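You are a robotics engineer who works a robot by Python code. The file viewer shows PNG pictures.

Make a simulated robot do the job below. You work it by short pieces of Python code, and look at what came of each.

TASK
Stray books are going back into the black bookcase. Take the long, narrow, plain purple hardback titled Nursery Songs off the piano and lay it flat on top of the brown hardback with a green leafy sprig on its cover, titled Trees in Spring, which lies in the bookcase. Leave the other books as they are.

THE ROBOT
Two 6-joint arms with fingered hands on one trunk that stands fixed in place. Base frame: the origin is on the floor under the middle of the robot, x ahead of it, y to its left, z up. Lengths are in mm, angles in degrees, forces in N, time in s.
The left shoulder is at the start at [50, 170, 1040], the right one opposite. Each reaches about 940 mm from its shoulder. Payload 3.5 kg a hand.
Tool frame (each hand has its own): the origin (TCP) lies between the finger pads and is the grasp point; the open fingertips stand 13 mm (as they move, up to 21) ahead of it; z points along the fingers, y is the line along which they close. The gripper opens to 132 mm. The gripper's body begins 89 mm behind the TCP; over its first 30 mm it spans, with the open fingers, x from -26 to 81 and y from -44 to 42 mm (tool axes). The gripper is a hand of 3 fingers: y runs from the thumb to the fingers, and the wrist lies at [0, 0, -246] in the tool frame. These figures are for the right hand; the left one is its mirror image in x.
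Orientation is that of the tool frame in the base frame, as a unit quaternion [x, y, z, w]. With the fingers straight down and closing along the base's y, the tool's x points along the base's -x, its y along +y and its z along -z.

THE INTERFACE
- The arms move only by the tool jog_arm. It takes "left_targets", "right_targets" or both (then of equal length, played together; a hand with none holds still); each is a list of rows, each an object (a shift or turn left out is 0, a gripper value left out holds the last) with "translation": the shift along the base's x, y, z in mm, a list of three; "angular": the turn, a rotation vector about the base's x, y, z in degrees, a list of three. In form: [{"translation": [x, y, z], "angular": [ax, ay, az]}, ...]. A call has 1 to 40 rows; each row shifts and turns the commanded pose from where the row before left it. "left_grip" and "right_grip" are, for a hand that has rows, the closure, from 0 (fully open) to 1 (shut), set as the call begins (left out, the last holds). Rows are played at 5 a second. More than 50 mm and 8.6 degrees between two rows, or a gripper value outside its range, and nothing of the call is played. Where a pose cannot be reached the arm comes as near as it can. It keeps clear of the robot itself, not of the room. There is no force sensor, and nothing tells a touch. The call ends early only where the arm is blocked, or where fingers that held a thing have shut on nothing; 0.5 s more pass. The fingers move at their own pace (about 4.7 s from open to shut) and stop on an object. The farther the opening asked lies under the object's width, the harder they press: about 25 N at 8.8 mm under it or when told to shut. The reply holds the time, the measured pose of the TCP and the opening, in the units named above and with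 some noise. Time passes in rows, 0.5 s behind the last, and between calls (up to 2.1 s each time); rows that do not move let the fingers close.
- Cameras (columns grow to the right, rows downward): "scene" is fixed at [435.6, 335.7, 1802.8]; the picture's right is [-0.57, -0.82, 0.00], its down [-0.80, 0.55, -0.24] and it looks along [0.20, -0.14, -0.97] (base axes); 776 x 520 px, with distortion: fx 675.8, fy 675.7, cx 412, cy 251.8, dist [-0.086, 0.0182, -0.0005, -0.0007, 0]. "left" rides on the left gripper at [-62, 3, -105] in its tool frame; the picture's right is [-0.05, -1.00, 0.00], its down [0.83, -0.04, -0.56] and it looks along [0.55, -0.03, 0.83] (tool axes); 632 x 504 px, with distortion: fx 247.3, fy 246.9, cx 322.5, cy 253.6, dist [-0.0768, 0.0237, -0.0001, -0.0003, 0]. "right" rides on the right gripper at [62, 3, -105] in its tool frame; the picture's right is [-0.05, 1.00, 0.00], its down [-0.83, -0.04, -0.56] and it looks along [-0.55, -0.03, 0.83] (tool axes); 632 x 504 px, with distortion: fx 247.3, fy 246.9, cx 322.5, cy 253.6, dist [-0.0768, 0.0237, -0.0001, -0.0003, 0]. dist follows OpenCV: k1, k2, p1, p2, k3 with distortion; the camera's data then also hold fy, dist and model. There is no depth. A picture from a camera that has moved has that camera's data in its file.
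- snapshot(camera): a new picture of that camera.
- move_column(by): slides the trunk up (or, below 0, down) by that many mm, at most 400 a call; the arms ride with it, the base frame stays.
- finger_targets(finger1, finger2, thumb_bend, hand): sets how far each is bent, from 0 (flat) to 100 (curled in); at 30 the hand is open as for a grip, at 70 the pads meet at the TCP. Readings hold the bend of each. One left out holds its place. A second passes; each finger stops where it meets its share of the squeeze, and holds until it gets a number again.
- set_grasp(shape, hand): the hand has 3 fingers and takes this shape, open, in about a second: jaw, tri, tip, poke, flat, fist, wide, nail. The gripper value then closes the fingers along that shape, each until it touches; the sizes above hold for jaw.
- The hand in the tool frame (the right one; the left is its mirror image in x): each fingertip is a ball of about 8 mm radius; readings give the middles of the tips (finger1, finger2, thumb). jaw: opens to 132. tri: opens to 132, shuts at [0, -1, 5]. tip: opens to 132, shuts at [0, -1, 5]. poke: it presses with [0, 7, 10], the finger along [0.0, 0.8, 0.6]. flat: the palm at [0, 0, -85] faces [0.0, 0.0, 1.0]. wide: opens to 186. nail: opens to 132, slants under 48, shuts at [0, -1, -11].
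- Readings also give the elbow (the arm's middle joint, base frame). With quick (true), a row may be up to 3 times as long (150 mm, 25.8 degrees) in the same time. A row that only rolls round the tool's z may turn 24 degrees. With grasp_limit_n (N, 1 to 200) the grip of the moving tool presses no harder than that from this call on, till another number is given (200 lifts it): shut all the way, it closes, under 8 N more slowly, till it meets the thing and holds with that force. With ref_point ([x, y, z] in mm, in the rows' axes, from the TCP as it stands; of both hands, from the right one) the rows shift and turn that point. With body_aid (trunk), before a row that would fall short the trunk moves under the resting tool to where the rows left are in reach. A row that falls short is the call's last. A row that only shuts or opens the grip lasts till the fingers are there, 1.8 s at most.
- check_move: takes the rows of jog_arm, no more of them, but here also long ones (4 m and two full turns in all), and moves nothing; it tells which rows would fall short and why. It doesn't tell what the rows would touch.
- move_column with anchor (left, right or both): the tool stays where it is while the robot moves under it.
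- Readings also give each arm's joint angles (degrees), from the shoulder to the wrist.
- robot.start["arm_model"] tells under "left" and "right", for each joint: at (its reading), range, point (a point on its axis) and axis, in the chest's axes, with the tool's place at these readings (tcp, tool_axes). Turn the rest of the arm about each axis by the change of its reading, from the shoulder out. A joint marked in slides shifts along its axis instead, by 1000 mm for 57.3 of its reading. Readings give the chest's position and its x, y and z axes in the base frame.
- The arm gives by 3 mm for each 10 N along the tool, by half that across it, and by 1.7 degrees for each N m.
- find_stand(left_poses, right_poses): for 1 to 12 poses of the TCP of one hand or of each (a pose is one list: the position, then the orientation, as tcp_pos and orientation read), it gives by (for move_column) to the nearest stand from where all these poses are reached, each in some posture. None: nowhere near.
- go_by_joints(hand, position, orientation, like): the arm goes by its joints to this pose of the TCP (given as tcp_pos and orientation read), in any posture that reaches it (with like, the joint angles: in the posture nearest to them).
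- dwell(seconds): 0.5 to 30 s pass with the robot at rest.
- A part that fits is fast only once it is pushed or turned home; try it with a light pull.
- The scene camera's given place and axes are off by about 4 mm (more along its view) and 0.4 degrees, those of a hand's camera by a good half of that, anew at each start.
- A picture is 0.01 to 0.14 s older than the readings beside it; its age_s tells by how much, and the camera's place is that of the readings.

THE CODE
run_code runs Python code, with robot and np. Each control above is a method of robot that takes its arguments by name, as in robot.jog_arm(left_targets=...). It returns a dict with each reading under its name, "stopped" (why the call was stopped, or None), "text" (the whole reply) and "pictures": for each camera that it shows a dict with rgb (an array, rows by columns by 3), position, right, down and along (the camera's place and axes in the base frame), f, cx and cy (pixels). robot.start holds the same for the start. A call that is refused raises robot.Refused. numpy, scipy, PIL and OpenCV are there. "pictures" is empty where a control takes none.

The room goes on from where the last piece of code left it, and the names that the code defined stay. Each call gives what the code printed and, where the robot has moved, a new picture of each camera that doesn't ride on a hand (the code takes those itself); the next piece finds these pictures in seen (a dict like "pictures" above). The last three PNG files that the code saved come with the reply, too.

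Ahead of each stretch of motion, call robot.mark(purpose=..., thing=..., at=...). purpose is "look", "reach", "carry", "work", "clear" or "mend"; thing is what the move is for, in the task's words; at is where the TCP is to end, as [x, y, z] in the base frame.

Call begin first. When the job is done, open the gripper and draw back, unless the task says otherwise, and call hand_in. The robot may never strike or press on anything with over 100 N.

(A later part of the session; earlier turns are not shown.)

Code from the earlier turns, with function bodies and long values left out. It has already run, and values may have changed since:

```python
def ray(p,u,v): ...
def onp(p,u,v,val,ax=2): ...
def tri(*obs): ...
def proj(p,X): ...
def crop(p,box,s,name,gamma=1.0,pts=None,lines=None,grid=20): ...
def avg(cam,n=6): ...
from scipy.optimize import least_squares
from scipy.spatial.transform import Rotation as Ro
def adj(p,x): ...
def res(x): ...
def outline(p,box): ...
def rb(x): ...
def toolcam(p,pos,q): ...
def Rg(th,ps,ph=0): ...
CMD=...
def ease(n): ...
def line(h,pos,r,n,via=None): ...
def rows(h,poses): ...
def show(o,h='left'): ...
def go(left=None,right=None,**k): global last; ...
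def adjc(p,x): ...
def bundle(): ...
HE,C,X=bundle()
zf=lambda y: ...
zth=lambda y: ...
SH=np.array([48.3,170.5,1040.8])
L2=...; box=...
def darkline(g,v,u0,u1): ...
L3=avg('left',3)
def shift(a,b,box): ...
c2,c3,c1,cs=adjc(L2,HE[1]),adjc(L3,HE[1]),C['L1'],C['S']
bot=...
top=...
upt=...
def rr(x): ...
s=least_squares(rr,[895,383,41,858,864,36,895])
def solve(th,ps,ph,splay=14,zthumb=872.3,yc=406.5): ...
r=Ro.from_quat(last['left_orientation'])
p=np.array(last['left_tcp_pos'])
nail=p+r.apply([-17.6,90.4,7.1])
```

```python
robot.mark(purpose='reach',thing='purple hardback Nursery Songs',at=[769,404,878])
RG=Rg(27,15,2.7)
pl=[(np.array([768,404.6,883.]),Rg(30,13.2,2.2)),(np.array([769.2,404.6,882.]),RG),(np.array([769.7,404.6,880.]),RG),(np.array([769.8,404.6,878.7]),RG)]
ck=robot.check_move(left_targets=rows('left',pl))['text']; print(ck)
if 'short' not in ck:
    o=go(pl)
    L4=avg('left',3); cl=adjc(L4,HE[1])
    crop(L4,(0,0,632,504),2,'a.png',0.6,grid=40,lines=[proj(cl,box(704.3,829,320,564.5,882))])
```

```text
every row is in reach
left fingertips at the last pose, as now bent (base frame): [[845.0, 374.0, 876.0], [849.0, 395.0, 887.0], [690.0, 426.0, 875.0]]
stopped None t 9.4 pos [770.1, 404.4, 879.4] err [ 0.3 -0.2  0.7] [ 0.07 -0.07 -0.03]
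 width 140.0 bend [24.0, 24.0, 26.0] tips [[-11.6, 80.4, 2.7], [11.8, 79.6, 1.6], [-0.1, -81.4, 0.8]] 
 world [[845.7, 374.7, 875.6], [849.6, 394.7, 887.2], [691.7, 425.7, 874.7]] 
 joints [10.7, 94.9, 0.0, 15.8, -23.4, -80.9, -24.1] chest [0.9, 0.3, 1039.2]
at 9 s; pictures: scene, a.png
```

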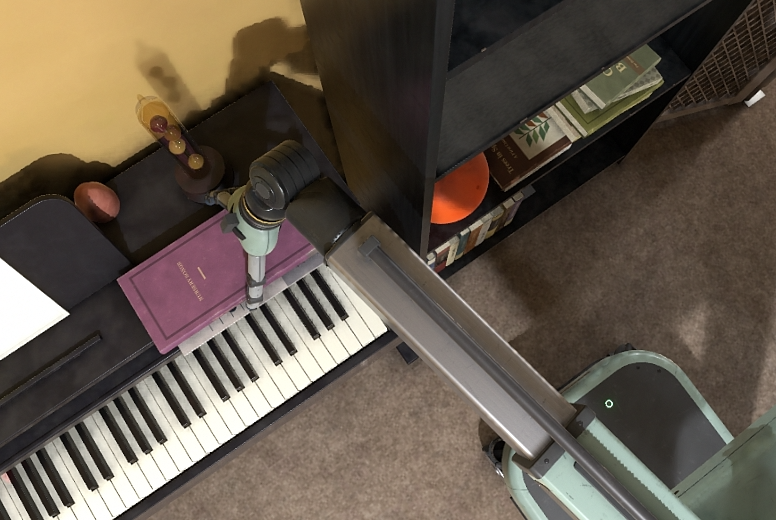

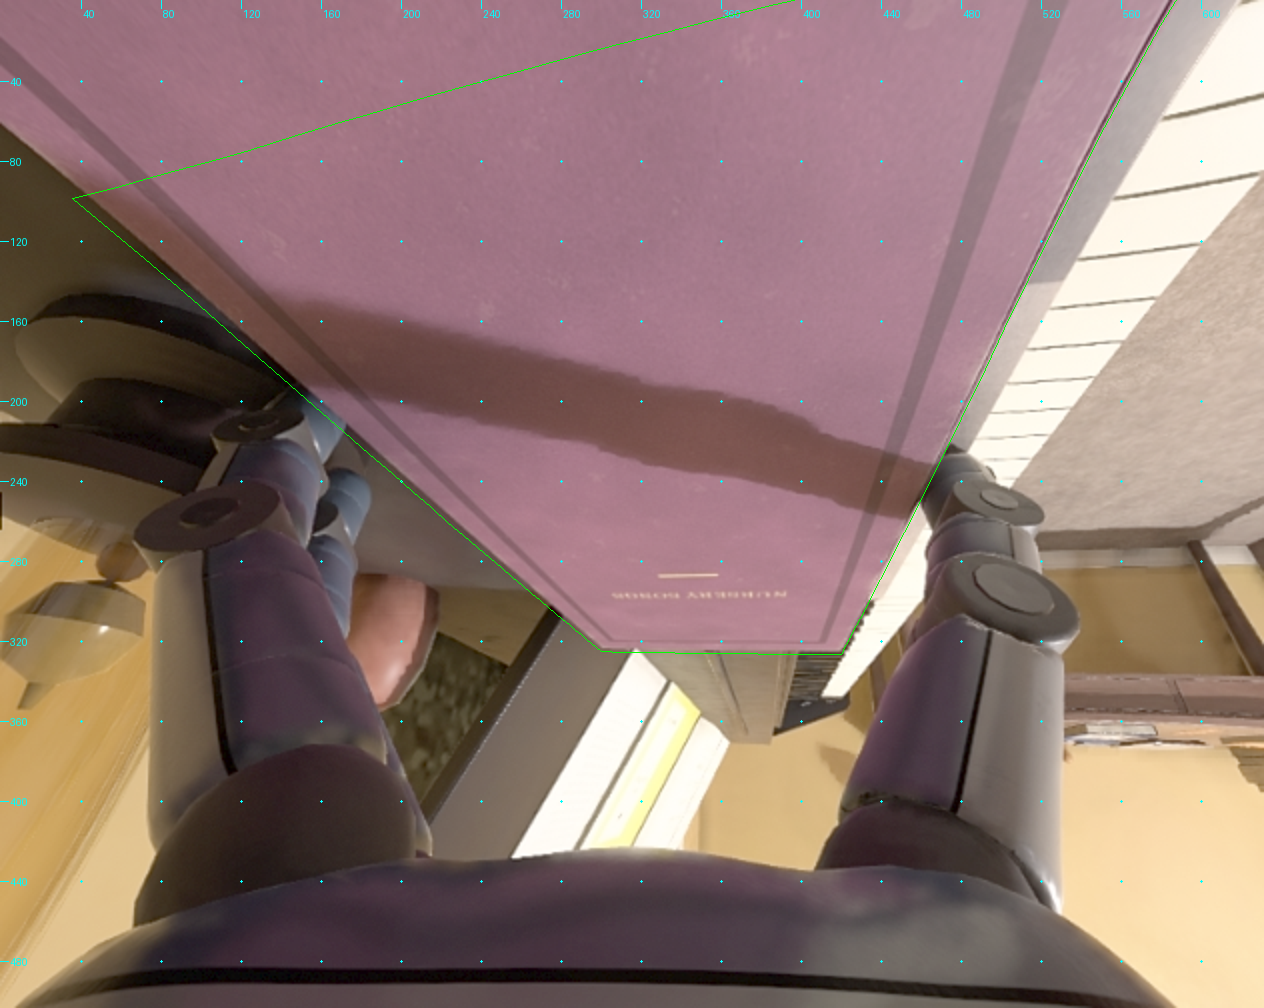

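```python
def frame_fit(Lp,ys=((335,345,360),(325,345,365)),z0=881.5,xs=(819,715)):
    cl=adjc(Lp,HE[1]); g=Lp['rgb'].astype(float).mean(2); out=[]
    for x,yy in zip(xs,ys):
        out.append([(darkline(g,int(v),max(int(u)-20,0),int(u)+20),int(v)) for u,v in proj(cl,[[x,y,z0] for y in yy])])
    for z in(z0-1,z0,z0+1): print(z,[[round(onp(cl,*q,z)[0],1) for q in A] for A in out])
frame_fit(L4,((318,324,330),(320,340,360)))
p=CMD['left'][0]
o=go([(p+[-1,0,-0.7],RG),(p+[-1.5,0,-2],RG)]+[(p+[-1.5,0,-2],RG)]*5,left_grip=1.0)
L5=avg('left',3); cl=adjc(L5,HE[1]); frame_fit(L5,((318,324,330),(320,340,360)))
crop(L5,(0,0,632,504),2,'a.png',0.6,grid=40,lines=[proj(cl,box(704.3,829,320,564.5,882))])
S5=avg('scene',3); crop(S5,(100,100,360,370),4,'b.png',0.7)
```

```text
880.5 [[np.float64(818.7), np.float64(824.9), np.float64(819.5)], [np.float64(716.4), np.float64(714.0), np.float64(714.0)]]
881.5 [[np.float64(817.5), np.float64(823.6), np.float64(818.3)], [np.float64(716.8), np.float64(714.4), np.float64(714.4)]]
882.5 [[np.float64(816.3), np.float64(822.3), np.float64(817.0)], [np.float64(717.2), np.float64(714.9), np.float64(714.9)]]
stopped None t 11.4 pos [764.3, 405.6, 879.1] err [-4.   1.   2.4] [0.12 0.51 0.36]
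 width 123.6 bend [32.0, 37.0, 32.0] tips [[-11.4, 69.4, 6.4], [11.7, 62.3, 6.3], [-0.6, -75.0, 3.1]] 
 world [[830.0, 380.9, 870.9], [827.9, 402.7, 881.2], [692.1, 425.4, 873.2]] 
 joints [10.7, 94.9, 0.0, 15.7, -23.6, -81.5, -24.1] chest [-0.0, -0.4, 1038.8]
880.5 [[np.float64(818.0), np.float64(824.8), np.float64(818.8)], [np.float64(715.3), np.float64(711.2), np.float64(710.6)]]
881.5 [[np.float64(816.8), np.float64(823.5), np.float64(817.6)], [np.float64(715.7), np.float64(711.6), np.float64(711.1)]]
882.5 [[np.float64(815.6), np.float64(822.1), np.float64(816.4)], [np.float64(716.1), np.float64(712.1), np.float64(711.6)]]
at 11 s; pictures: scene, a.png, b.png
```

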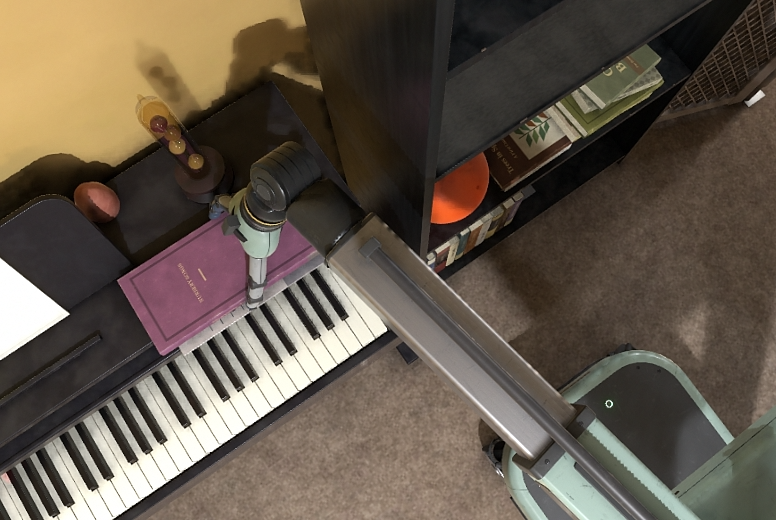

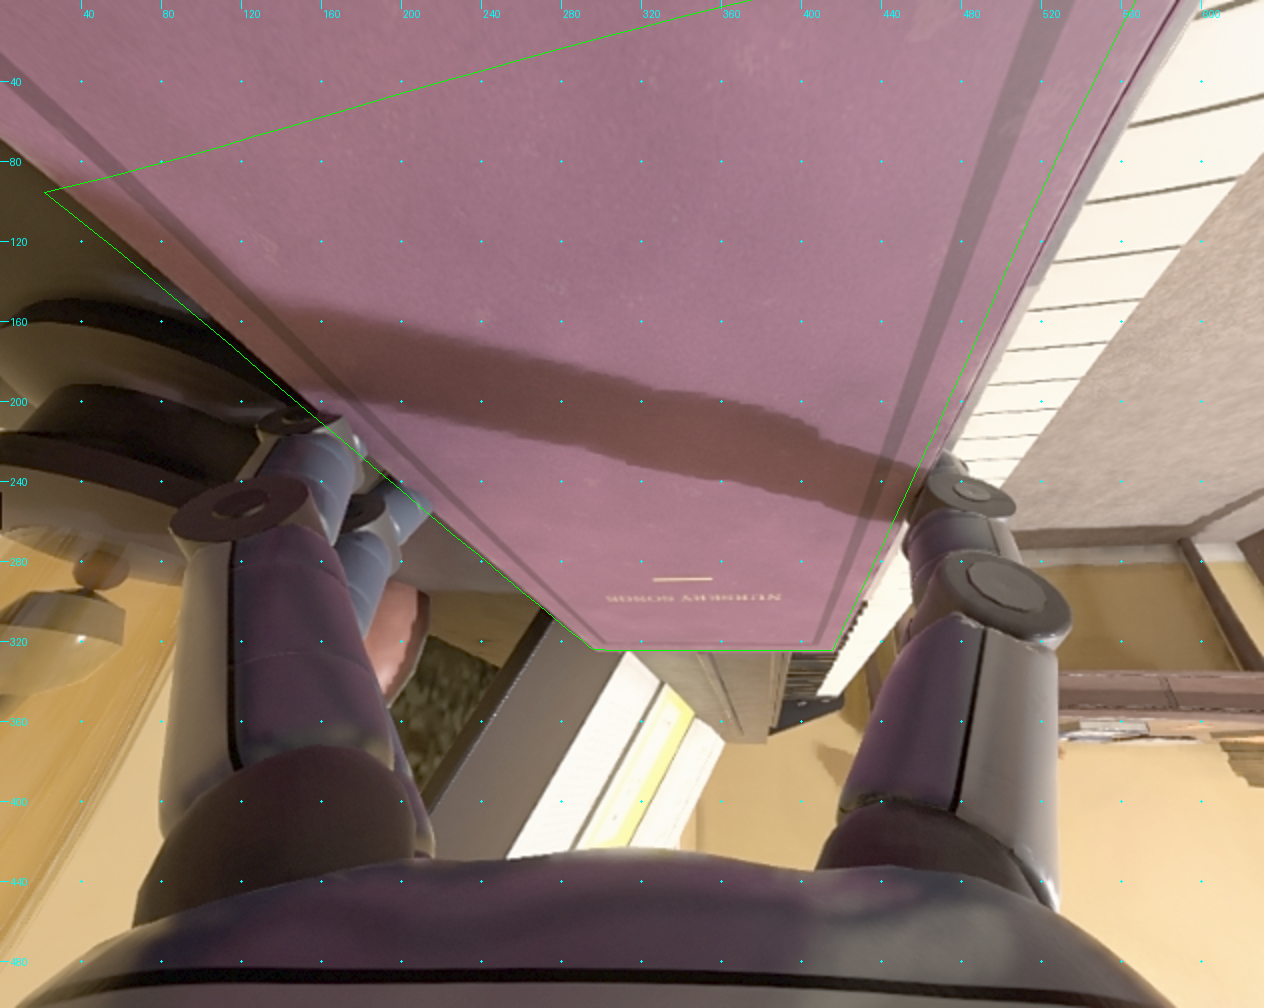

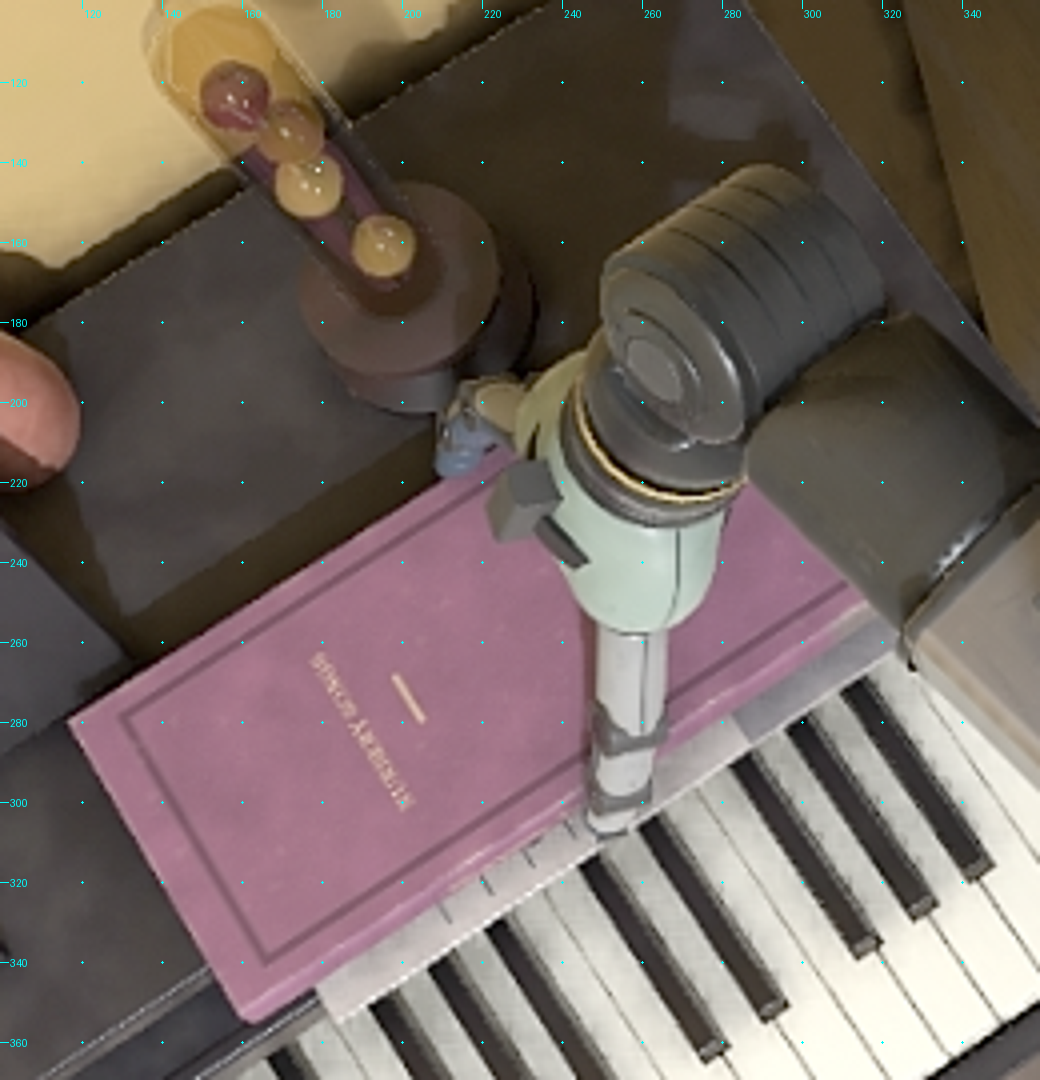

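```python
robot.mark(purpose='carry',thing='purple hardback Nursery Songs',at=[715,-135,592])
p=CMD['left'][0]
o=go([(p+d,RG) for d in np.array([[-1.5,0,2.5],[-3,0,6],[-4,0,11],[-5,0,18],[-7,0,26]])])
L6=avg('left',3); S6=avg('scene',3)
crop(L6,(0,0,632,504),2,'a.png',0.6,grid=40); crop(S6,(90,100,360,380),4,'b.png',0.7)
```

```text
stopped None t 13.4 pos [761.2, 403.3, 904.8] err [-0.1 -1.3  2.1] [0.08 0.05 0.16]
 width 122.6 bend [32.0, 37.0, 32.0] tips [[-12.4, 71.1, 5.9], [12.2, 62.7, 5.9], [0.0, -73.6, 2.6]] 
 world [[828.2, 376.9, 897.2], [825.2, 400.4, 908.0], [690.5, 423.2, 899.1]] 
 joints [10.8, 97.0, 0.0, 15.4, -23.3, -82.8, -25.1] chest [0.3, -0.1, 1038.4]
at 13 s; pictures: scene, a.png, b.png
```

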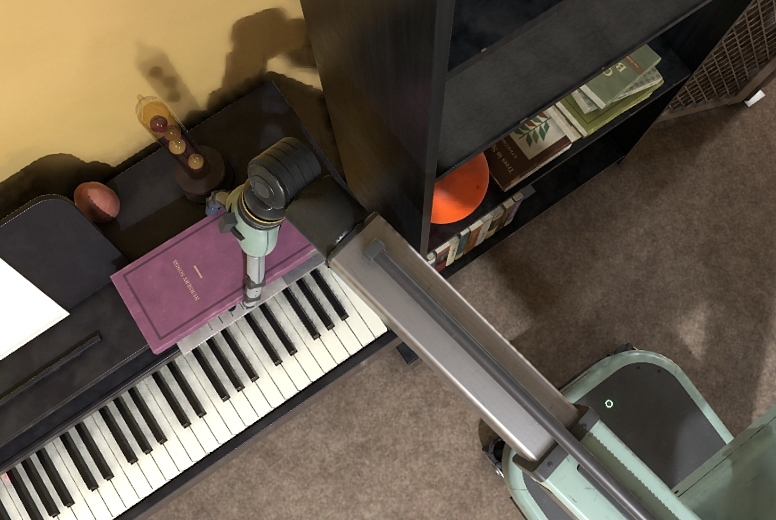

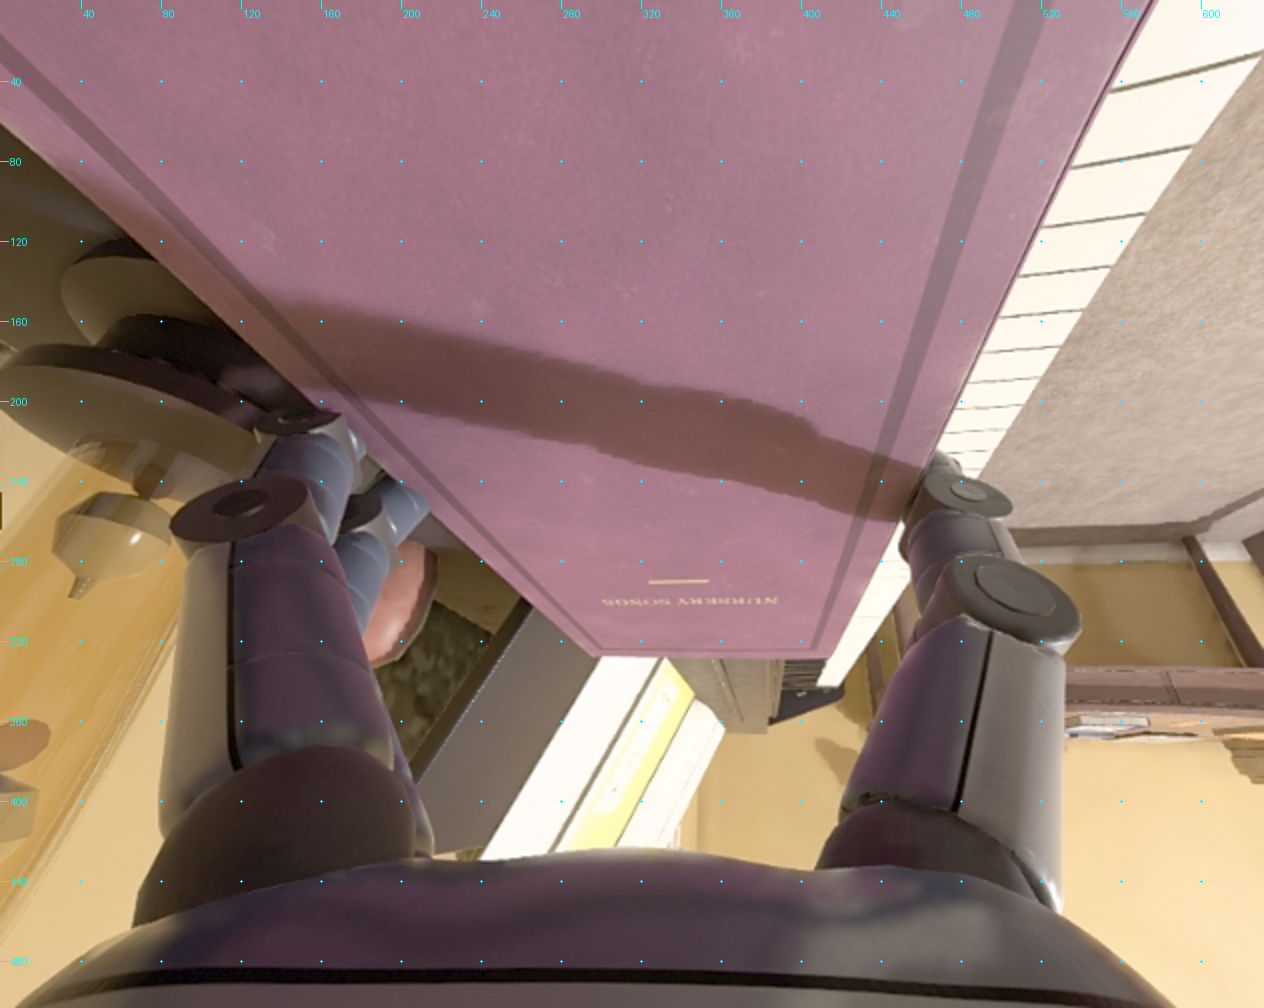

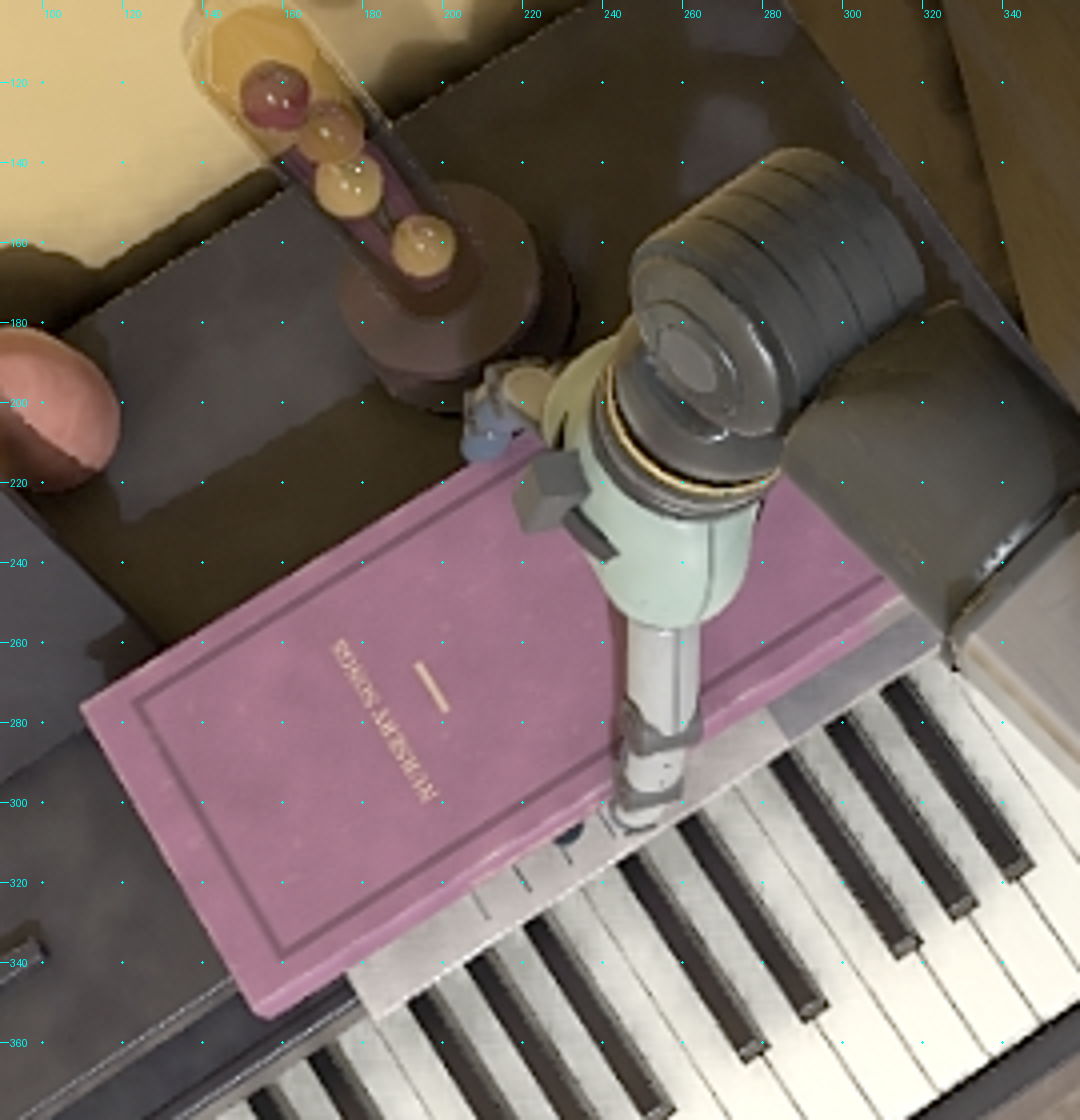

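```python
from scipy.ndimage import map_coordinates,gaussian_filter
from scipy.interpolate import CubicSpline,PchipInterpolator
def bookfit(Lp,Rb,tb,name=None,extra=()):
    cl=adjc(Lp,HE[1]); g=np.log(gaussian_filter(Lp['rgb'].astype(float).mean(2),0.7)+3)
    M=[([u,-52.6,0],[1,0,0],-1,2.6) for u in(-75,-68,-60,-45,-25,0,30,60,100)]+[([u,51.6,0],[1,0,0],-1,2.6) for u in(-85,-75,-60,-45,-25,0,30,60,100)]+[([53.5,v,0],[0,1,0],1,1) for v in(-8,-1,6)]+[([141,v,0],[0,1,0],-1,1) for v in(-40,-20,0,20,40)]
    for rad in(9,4,3):
        ob=[]
        for m,t,sg,w in M:
            Xw=tb+Rb.apply(m); a,b=proj(cl,[Xw,Xw+Rb.apply(t)]); d=(b-a)/np.linalg.norm(b-a); n=np.array([-d[1],d[0]])
            if not(12<a[0]<620 and 12<a[1]<490): continue
            hw=max(1.5,abs((proj(cl,Xw+Rb.apply([t[1],t[0],0])*w)[0]-a)@n))
            rr_=rad if t[0] else min(rad,5)
            s=np.arange(-rr_,rr_+.01,0.2); f=lambda off:np.mean([map_coordinates(g,(a+np.outer(s+off,n)+k*d)[:,::-1].T,order=1) for k in(-2,0,2)],0)
            c=np.minimum(sg*(f(0)-f(hw)),sg*(f(0)-f(-hw))); i=c.argmax()
            if c[i]>0.03: ob.append((m,a+s[i]*n,n))
        def res(x):
            R_=Ro.from_rotvec(np.radians(x[3:]))*Rb
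            r=[(proj(cl,tb+x[:3]+R_.apply(m))[0]-q)@n for m,q,n in ob]
            for cam,m,uv in extra: r+=list(proj(cam,tb+x[:3]+R_.apply(m))[0]-uv)
            return r+list(x[:3]/6)+list(x[3:]/5)
        so=least_squares(res,np.zeros(6),loss='soft_l1',f_scale=0.7); Rb=Ro.from_rotvec(np.radians(so.x[3:]))*Rb; tb=tb+so.x[:3]
    print('book',tb.round(1),Rb.as_euler('xyz',degrees=True).round(1),len(ob),np.abs(so.fun).max().round(1))
    if name: crop(Lp,(0,0,632,504),2,name,0.6,grid=40,lines=[proj(cl,tb+Rb.apply(box(-80,158,-63.5,63.5,0)))],pts=[q for _,q,_ in ob])
    return Rb,tb
Rb,tb=bookfit(L6,Ro.from_euler('xyz',[0,-0.7,90],degrees=True),np.array([760,405,907.]),'a.png')
rt=Ro.from_quat(last['left_orientation']); pt=np.array(last['left_tcp_pos'])
Rbt=Rb.inv()*rt; tbt=Rb.inv().apply(pt-tb)   # tool in book frame
print('tcp in book',tbt.round(1),'tips',(tbt+Rbt.apply(last['left_fingertips'])).round(1),'wrist',(tbt+Rbt.apply([0,0,-246])).round(0))
def toolpose(c,yaw,pitch=0,roll=0):
    R_=Ro.from_euler('xyz',[roll,pitch,yaw],degrees=True); return np.array(c)+R_.apply(tbt),R_*Rbt
e0=(CMD['left'][1]*Rbt.inv()); c0=CMD['left'][0]-e0.apply(tbt); e0=e0.as_euler('xyz',degrees=True)
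W=np.array([[*c0,e0[2]],[690,392,930,89],[595,305,935,85],[555,160,915,74],[535,10,850,48],[525,-100,750,16],[530,-134,660,1],[545,-135,630,0]])
d=np.r_[0,np.cumsum(np.linalg.norm(np.diff(W[:,:3],axis=0),axis=1))]; d/=d[-1]
sp=CubicSpline(d,W[:,:3],bc_type='natural'); sy=PchipInterpolator(d,W[:,3])
pl=[]
bp=np.vstack([box(-158,158,-63.5,63.5,0),box(-158,158,-63.5,63.5,-19),box(-35,25,-82,82,-19),box(-35,25,-82,82,30)])
def dbox(P_,lo,hi): return np.linalg.norm(np.maximum(0,np.maximum(np.array(lo)-P_,P_-np.array(hi))),axis=1).min()
for s in ease(34):
    s=min(s,1); c=sp(s); yw=float(sy(s)); k=max(0,1-4*s); p_,r_=toolpose(c,yw,e0[1]*k,e0[0]*k); pl.append((p_,r_))
    Q=c+Ro.from_euler('z',yw,degrees=True).apply(bp); w=p_+r_.apply([0,0,-246])
    print(c.round(0),round(yw),'wrist',round(np.linalg.norm(w-SH)),'side %.0f shelf %.0f piano %.0f ball %.0f stack %.0f rhand %.0f'%(dbox(Q,[672,127,0],[950,150,2000]),dbox(Q,[672,-560,922],[950,150,952]),dbox(Q,[540,213,0],[970,1600,864]),np.linalg.norm(Q-[765,36,616],axis=1).min()-90,dbox(Q,[670,-480,520],[900,-218,662]),dbox(Q,[350,-500,940],[530,-330,1300])))
print(robot.check_move(left_targets=rows('left',pl))['text'])
```

```text
book [759.9 405.6 906.9] [-0.4 -1.  89.2] 25 2.2
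tcp in book [-2.3 -1.4 -2.1] tips [[-27.9 -68.7  -9.7]
 [ -4.3 -65.4   0.7]
 [ 16.5  69.6  -7.6]] wrist [-105.   34.  219.]
[752. 406. 908.] 89 wrist 684 side 97 shelf 98 piano 25 ball 255 stack 517 rhand 601
[737. 404. 914.] 89 wrist 669 side 95 shelf 95 piano 31 ball 259 stack 518 rhand 594
[713. 399. 923.] 89 wrist 647 side 90 shelf 90 piano 40 ball 263 stack 518 rhand 585
[691. 392. 930.] 89 wrist 626 side 83 shelf 83 piano 47 ball 265 stack 515 rhand 573
[669. 381. 934.] 89 wrist 603 side 72 shelf 72 piano 51 ball 264 stack 508 rhand 560
[648. 367. 937.] 88 wrist 581 side 57 shelf 57 piano 54 ball 262 stack 496 rhand 544
[629. 350. 937.] 87 wrist 559 side 39 shelf 39 piano 54 ball 258 stack 481 rhand 526
[612. 330. 937.] 86 wrist 538 side 20 shelf 20 piano 54 ball 254 stack 464 rhand 506
[597. 309. 935.] 85 wrist 520 side 24 shelf 24 piano 52 ball 251 stack 445 rhand 485
[586. 287. 934.] 84 wrist 505 side 37 shelf 37 piano 51 ball 248 stack 426 rhand 461
[577. 263. 932.] 83 wrist 493 side 46 shelf 46 piano 49 ball 246 stack 407 rhand 437
[569. 239. 929.] 81 wrist 484 side 50 shelf 50 piano 46 ball 246 stack 388 rhand 411
[564. 215. 926.] 79 wrist 477 side 37 shelf 38 piano 43 ball 246 stack 369 rhand 384
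[560. 191. 922.] 77 wrist 471 side 37 shelf 37 piano 39 ball 242 stack 350 rhand 357
[556. 166. 917.] 75 wrist 467 side 34 shelf 34 piano 34 ball 233 stack 333 rhand 331
[552. 142. 910.] 72 wrist 463 side 34 shelf 34 piano 27 ball 225 stack 316 rhand 306
[549. 119. 902.] 69 wrist 459 side 40 shelf 38 piano 19 ball 216 stack 302 rhand 282
[546.  95. 894.] 65 wrist 456 side 28 shelf 40 piano 11 ball 205 stack 289 rhand 260
[542.  73. 884.] 61 wrist 452 side 13 shelf 40 piano 1 ball 195 stack 279 rhand 240
[540.  50. 873.] 56 wrist 450 side 0 shelf 49 piano 0 ball 182 stack 272 rhand 224
[537.  28. 861.] 52 wrist 448 side 3 shelf 61 piano 21 ball 162 stack 262 rhand 210
[535.   7. 848.] 47 wrist 448 side 24 shelf 74 piano 47 ball 140 stack 241 rhand 200
[533. -14. 834.] 42 wrist 448 side 40 shelf 87 piano 74 ball 122 stack 222 rhand 194
[531. -35. 819.] 37 wrist 448 side 51 shelf 102 piano 102 ball 109 stack 203 rhand 193
[530. -54. 803.] 31 wrist 450 side 60 shelf 119 piano 131 ball 101 stack 180 rhand 196
[528. -72. 786.] 25 wrist 452 side 79 shelf 136 piano 160 ball 92 stack 158 rhand 204
[526. -88. 767.] 20 wrist 455 side 103 shelf 155 piano 188 ball 81 stack 137 rhand 209
[ 525. -103.  746.] 15 wrist 460 side 128 shelf 176 piano 213 ball 66 stack 108 rhand 215
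[ 523. -115.  723.] 10 wrist 466 side 151 shelf 199 piano 237 ball 55 stack 77 rhand 227
[ 523. -125.  699.] 6 wrist 473 side 173 shelf 223 piano 254 ball 49 stack 48 rhand 243
[ 526. -132.  675.] 2 wrist 483 side 189 shelf 247 piano 262 ball 45 stack 29 rhand 261
[ 533. -135.  652.] 1 wrist 497 side 196 shelf 265 piano 265 ball 40 stack 21 rhand 281
[ 541. -135.  637.] 0 wrist 508 side 198 shelf 276 piano 266 ball 36 stack 20 rhand 295
[ 545. -135.  630.] 0 wrist 514 side 198 shelf 281 piano 266 ball 34 stack 20 rhand 302
every row is in reach
left fingertips at the last pose, as now bent (base frame): [[517.0, -204.0, 621.0], [540.0, -201.0, 631.0], [561.0, -65.0, 623.0]]
at 13 s; pictures: scene, a.png
```

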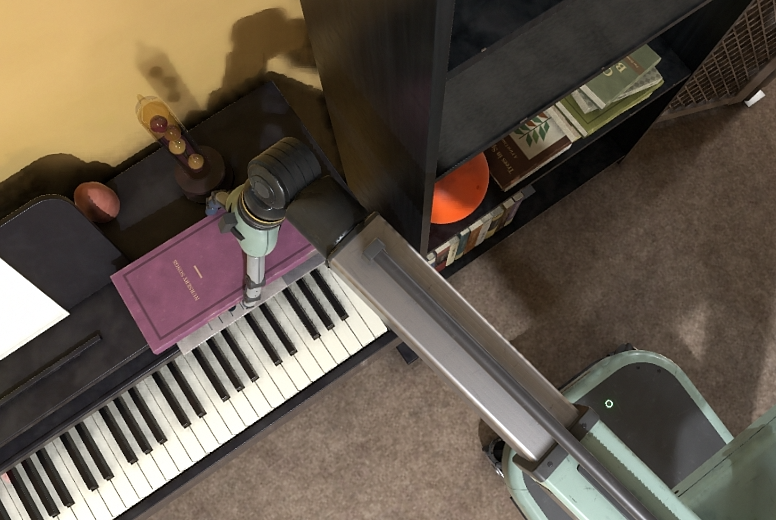

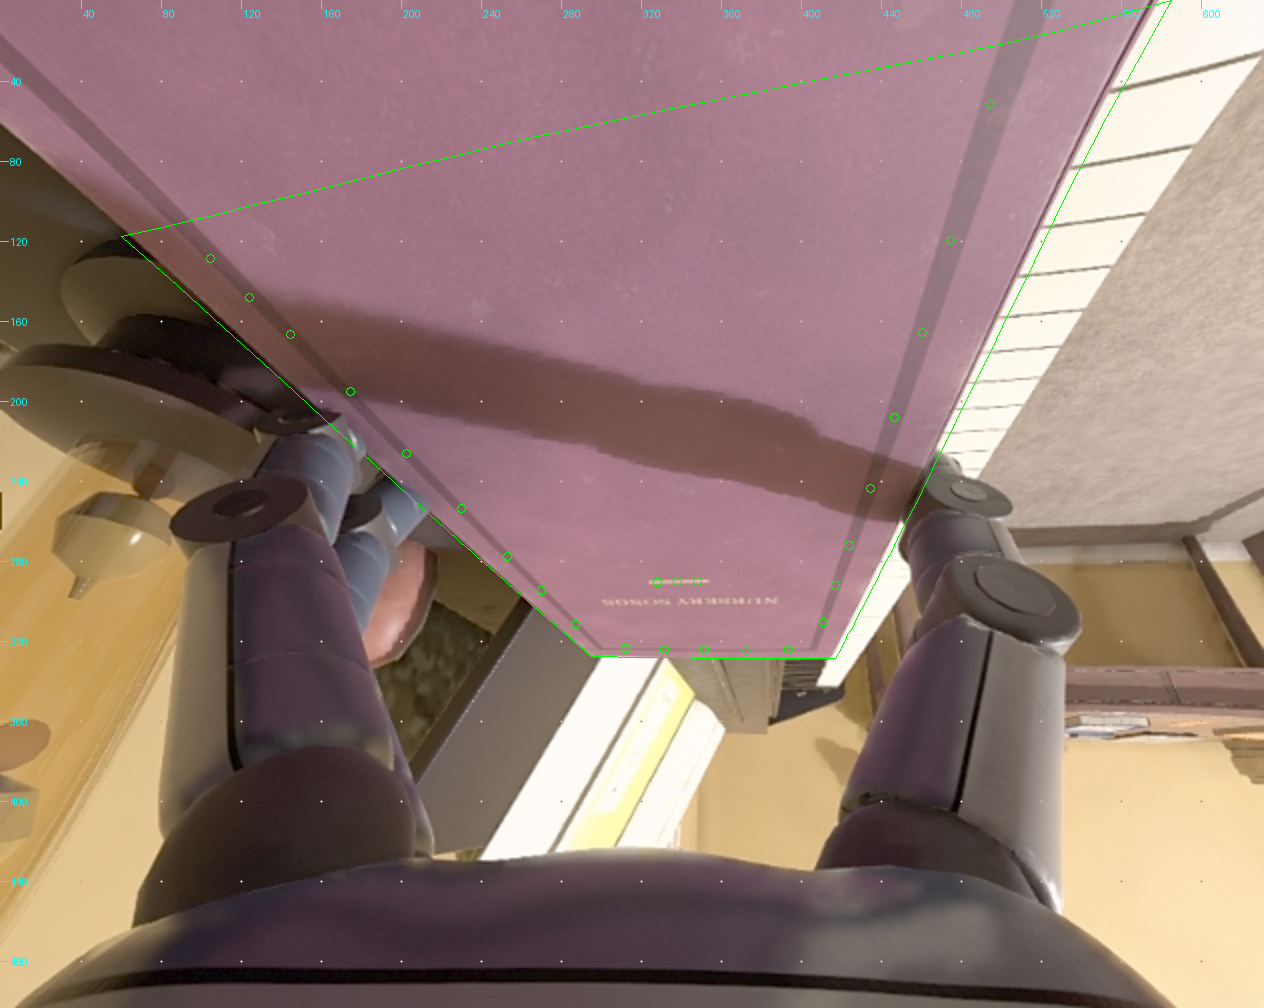

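```python
W=np.array([[*c0,e0[2]],[680,400,930,89],[575,325,938,87],[535,170,932,80],[520,20,905,62],[512,-90,820,30],[515,-130,715,6],[528,-135,655,0],[548,-135,630,0]])
d=np.r_[0,np.cumsum(np.linalg.norm(np.diff(W[:,:3],axis=0),axis=1))]; d/=d[-1]
sp=CubicSpline(d,W[:,:3],bc_type='natural'); sy=PchipInterpolator(d,W[:,3])
pl=[];mins=[]
for s in ease(36):
    s=min(s,1); c=sp(s); yw=float(sy(s)); k=max(0,1-4*s); p_,r_=toolpose(c,yw,e0[1]*k,e0[0]*k); pl.append((p_,r_))
    Q=c+Ro.from_euler('z',yw,degrees=True).apply(bp); w=p_+r_.apply([0,0,-246])
    mins.append([*c,yw,np.linalg.norm(w-SH),dbox(Q,[672,127,0],[950,150,2000]),dbox(Q,[672,-560,922],[950,150,952]),dbox(Q,[540,213,0],[970,1600,864]),np.linalg.norm(Q-[765,36,616],axis=1).min()-90,dbox(Q,[670,-480,520],[900,-218,662]),dbox(Q,[350,-500,940],[530,-330,1300])])
np.set_printoptions(suppress=True,linewidth=150)
print(np.array(mins).round(0)); rw=rows('left',pl); print(max(np.linalg.norm(r['angular']) for r in rw))
print(robot.check_move(left_targets=rw)['text'])
```

```text
[[ 752.  407.  908.   89.  684.   98.   99.   25.  256.  518.  601.]
 [ 736.  407.  914.   89.  669.   98.   98.   31.  260.  521.  597.]
 [ 711.  405.  922.   89.  646.   96.   96.   39.  266.  523.  590.]
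 [ 687.  402.  928.   89.  623.   93.   93.   45.  269.  523.  582.]
 [ 663.  394.  933.   89.  600.   85.   85.   50.  271.  519.  571.]
 [ 639.  383.  936.   89.  575.   74.   74.   53.  271.  510.  558.]
 [ 617.  369.  938.   88.  551.   59.   59.   55.  270.  498.  543.]
 [ 597.  351.  938.   88.  529.   45.   45.   55.  268.  484.  526.]
 [ 580.  332.  938.   87.  509.   42.   42.   55.  266.  467.  505.]
 [ 566.  310.  938.   87.  493.   52.   52.   55.  264.  450.  483.]
 [ 556.  287.  937.   86.  480.   62.   62.   54.  262.  432.  459.]
 [ 548.  262.  936.   85.  471.   70.   70.   53.  261.  414.  434.]
 [ 543.  237.  935.   84.  465.   67.   67.   52.  260.  395.  407.]
 [ 539.  211.  934.   82.  461.   58.   59.   51.  261.  376.  380.]
 [ 536.  185.  933.   81.  460.   57.   58.   50.  260.  359.  352.]
 [ 534.  159.  931.   79.  459.   55.   56.   48.  253.  342.  324.]
 [ 531.  133.  929.   77.  459.   55.   56.   46.  249.  328.  296.]
 [ 529.  107.  927.   74.  459.   60.   58.   44.  245.  316.  269.]
 [ 526.   82.  923.   71.  460.   53.   53.   40.  239.  305.  243.]
 [ 524.   57.  917.   68.  460.   39.   40.   34.  233.  297.  218.]
 [ 521.   33.  910.   64.  461.   25.   28.   30.  225.  291.  195.]
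 [ 519.    9.  900.   60.  461.   23.   29.   39.  208.  284.  175.]
 [ 517.  -14.  888.   55.  460.   47.   36.   61.  188.  266.  159.]
 [ 515.  -36.  874.   49.  459.   68.   48.   88.  168.  247.  149.]
 [ 514.  -56.  858.   42.  457.   82.   64.  116.  153.  227.  146.]
 [ 513.  -75.  839.   36.  455.   89.   83.  144.  143.  204.  150.]
 [ 512.  -90.  819.   30.  455.  100.  103.  170.  132.  182.  161.]
 [ 512. -104.  797.   24.  455.  116.  125.  195.  118.  157.  177.]
 [ 512. -114.  774.   18.  456.  136.  148.  219.   99.  125.  186.]
 [ 513. -123.  750.   12.  459.  156.  172.  241.   81.   93.  200.]
 [ 514. -128.  724.    7.  464.  173.  198.  257.   68.   62.  219.]
 [ 516. -132.  698.    4.  471.  186.  224.  262.   58.   36.  241.]
 [ 521. -134.  672.    1.  481.  195.  250.  265.   51.   22.  263.]
 [ 531. -135.  650.    0.  497.  199.  268.  266.   42.   19.  284.]
 [ 542. -135.  636.    0.  510.  199.  276.  266.   36.   19.  296.]
 [ 548. -135.  630.    0.  516.  198.  280.  266.   33.   20.  302.]]
6.465776946851594
every row is in reach
left fingertips at the last pose, as now bent (base frame): [[520.0, -204.0, 621.0], [543.0, -201.0, 632.0], [564.0, -65.0, 623.0]]
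at 13 s; pictures: scene
```

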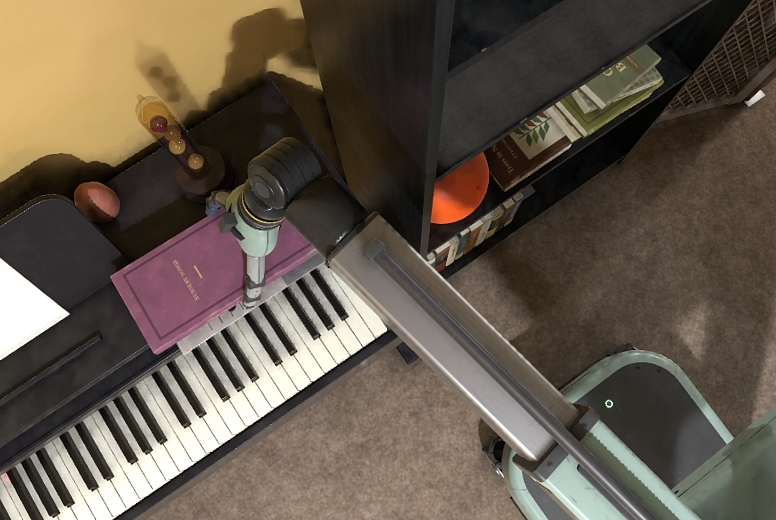

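```python
W=np.array([[*c0,e0[2]],[680,400,930,89],[575,325,938,87],[530,170,932,80],[508,20,908,64],[498,-90,820,31],[497,-128,715,6],[502,-135,650,0],[512,-135,618,0]])
d=np.r_[0,np.cumsum(np.linalg.norm(np.diff(W[:,:3],axis=0),axis=1))]; d/=d[-1]
sp=CubicSpline(d,W[:,:3],bc_type='natural'); sy=PchipInterpolator(d,W[:,3])
pl=[];mins=[]
for s in ease(36):
    s=min(s,1); c=sp(s); yw=float(sy(s)); k=max(0,1-4*s); p_,r_=toolpose(c,yw,e0[1]*k,e0[0]*k); pl.append((p_,r_))
    Q=c+Ro.from_euler('z',yw,degrees=True).apply(bp); w=p_+r_.apply([0,0,-246])
    mins.append([np.linalg.norm(w-SH)-420,dbox(Q,[672,127,0],[950,150,2000]),dbox(Q,[672,-560,922],[950,150,952]),dbox(Q,[540,213,0],[970,1600,864]),np.linalg.norm(Q-[765,36,616],axis=1).min()-90,dbox(Q,[670,-480,520],[900,-218,662])])
m=np.min(mins,0); print(m.round(0)); ck=robot.check_move(left_targets=rows('left',pl))['text']; print(ck)
if m.min()>15 and 'short' not in ck:
    o=go(pl)
    L7=avg('left',5); S7=avg('scene',3); R7=avg('right',4)
    Rb,tb=bookfit(L7,Ro.identity(),np.array([512,-135,618.]),'a.png')
    crop(S7,(400,30,776,400),3,'b.png',0.7); crop(R7,(0,0,632,504),2,'c.png',0.6,grid=40)
```

```text
[24. 37. 40. 25. 53. 20.]
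every row is in reach
left fingertips at the last pose, as now bent (base frame): [[484.0, -204.0, 609.0], [507.0, -201.0, 619.0], [528.0, -66.0, 611.0]]
stopped None t 21.1 pos [508.3, -136.2, 617.7] err [-1.4  0.2  1.8] [0.26 0.08 0.12]
 width 122.7 bend [32.0, 37.0, 32.0] tips [[-12.4, 71.1, 5.9], [12.2, 62.7, 5.9], [0.0, -73.6, 2.6]] 
 world [[482.9, -203.5, 609.8], [506.5, -200.3, 620.2], [527.0, -65.2, 612.5]] 
 joints [-37.4, 66.0, 0.0, 4.0, -12.3, -41.8, -58.4] chest [-0.0, -0.7, 1039.1]
book [ 513.5 -136.3  619.9] [-0.2 -0.4 -0.1] 25 1.2
at 21 s; pictures: scene, a.png, b.png, c.png
```

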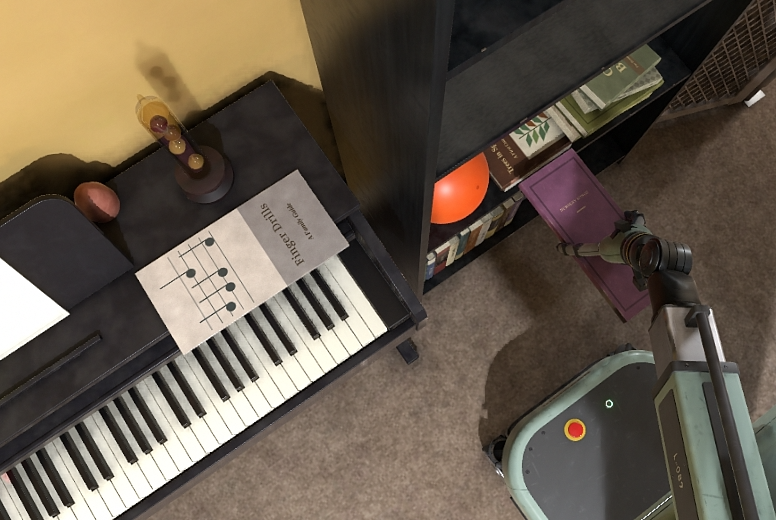

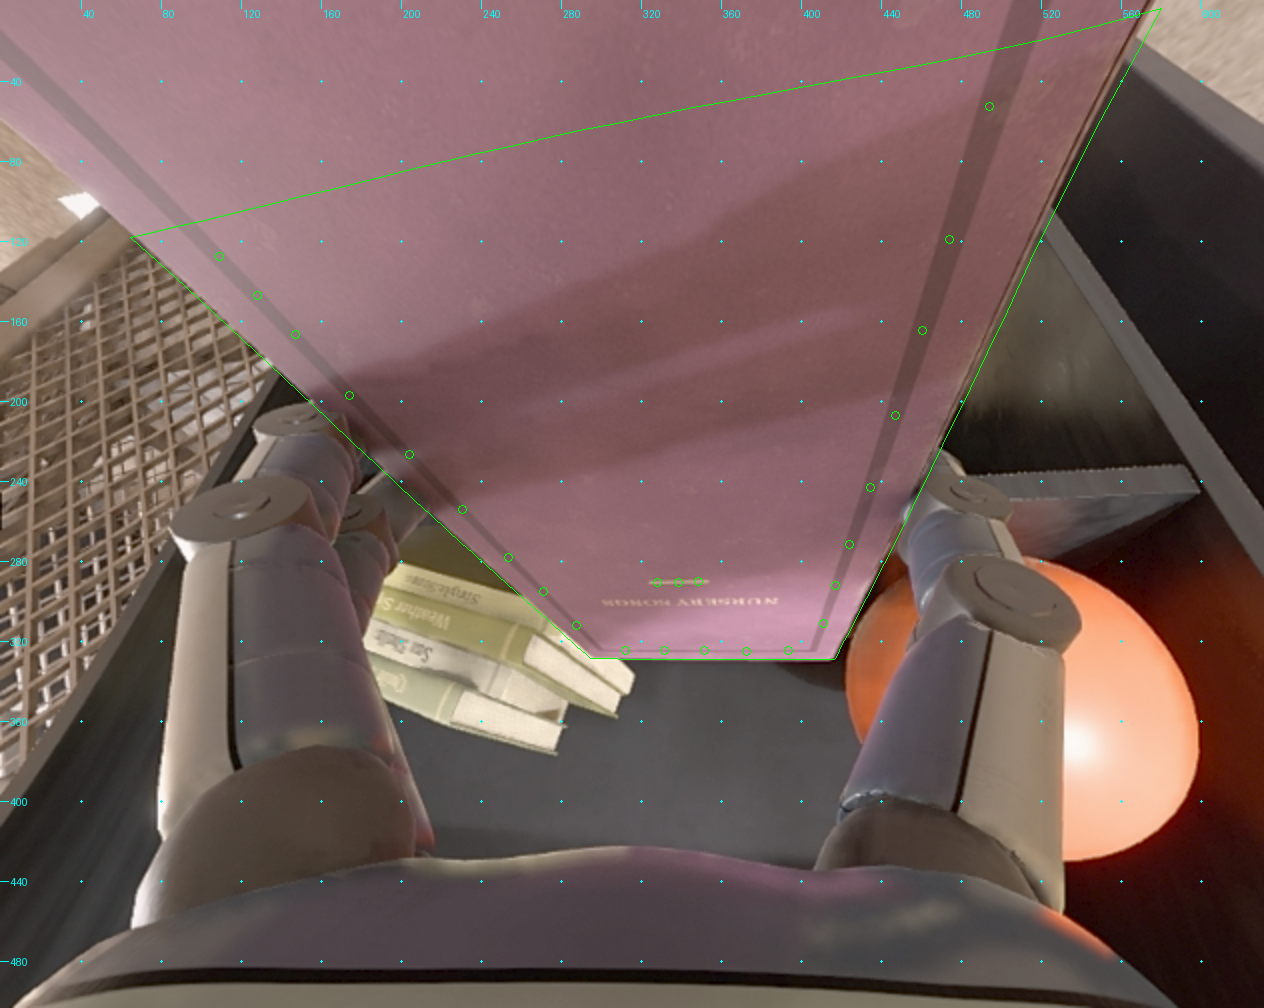

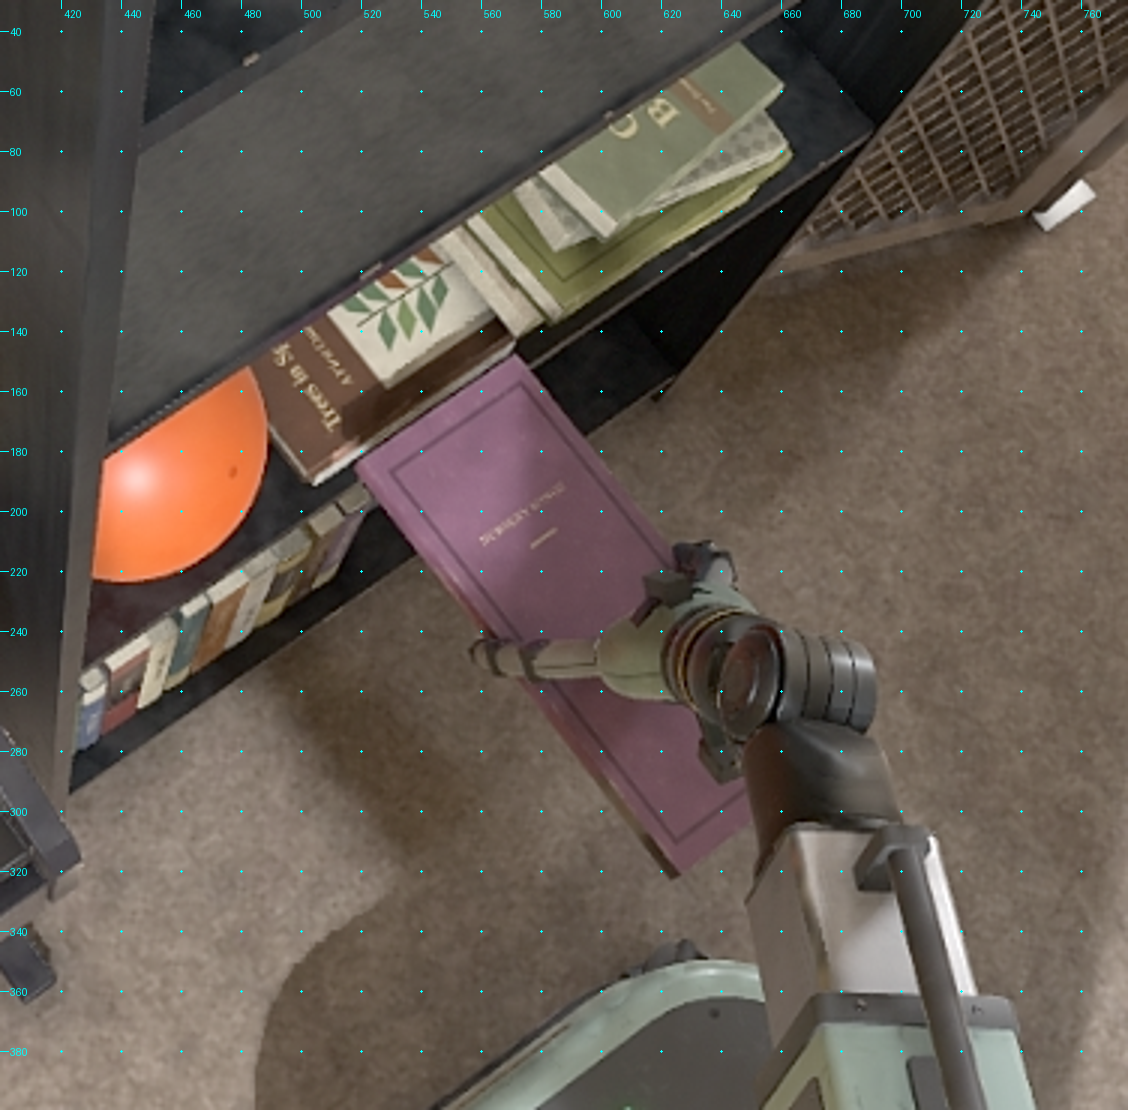

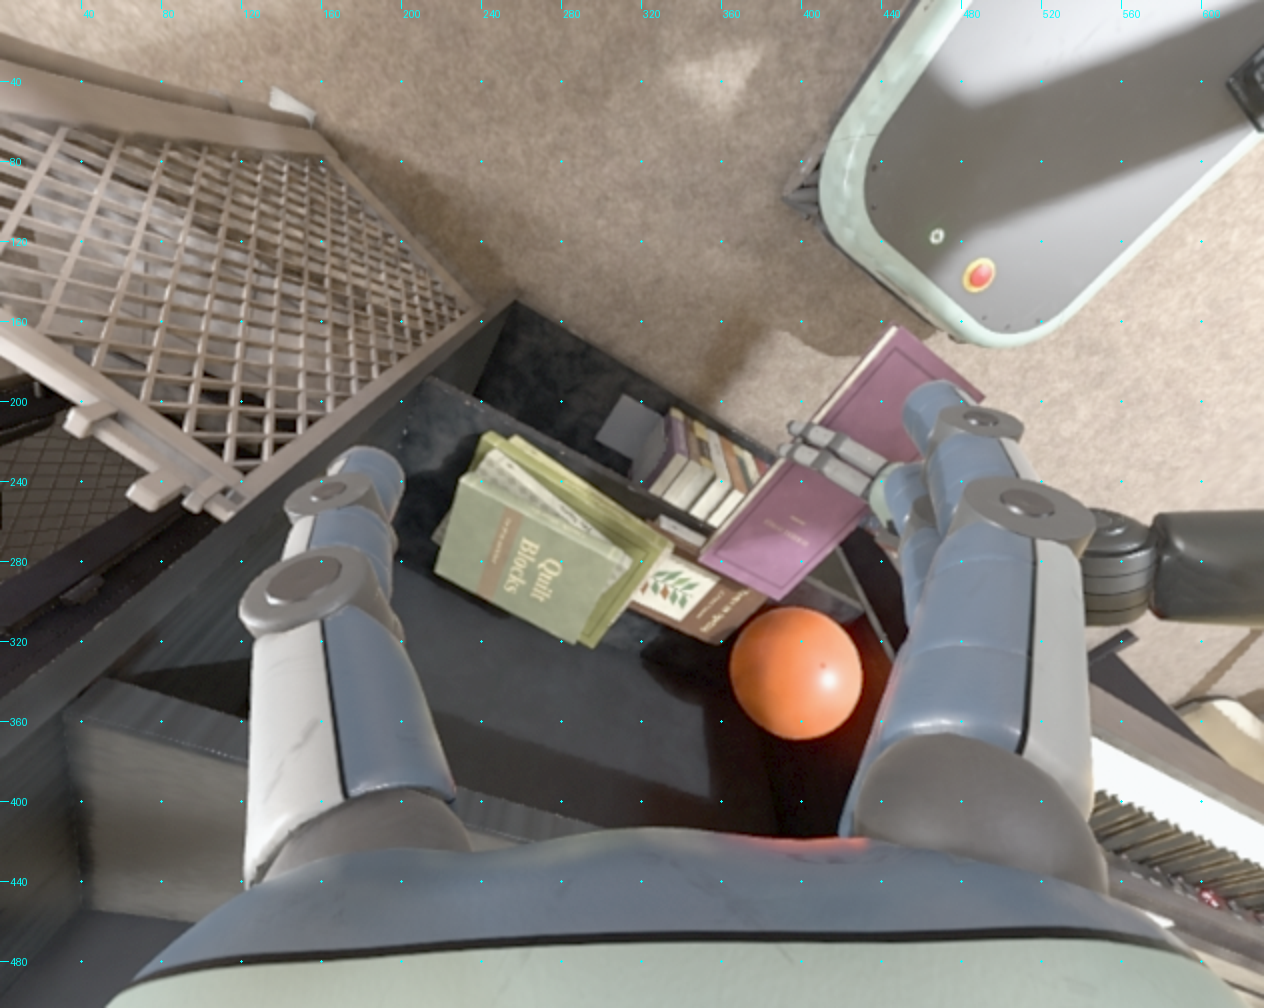

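```python
crop(L7,(180,260,330,390),9,'a.png',1.3,grid=10)
crop(R7,(280,230,440,380),8,'b.png',0.8,grid=10)
crop(L7,(400,220,632,440),5,'c.png',0.7,grid=20)
```

```text
at 21 s; pictures: a.png, b.png, c.png
```

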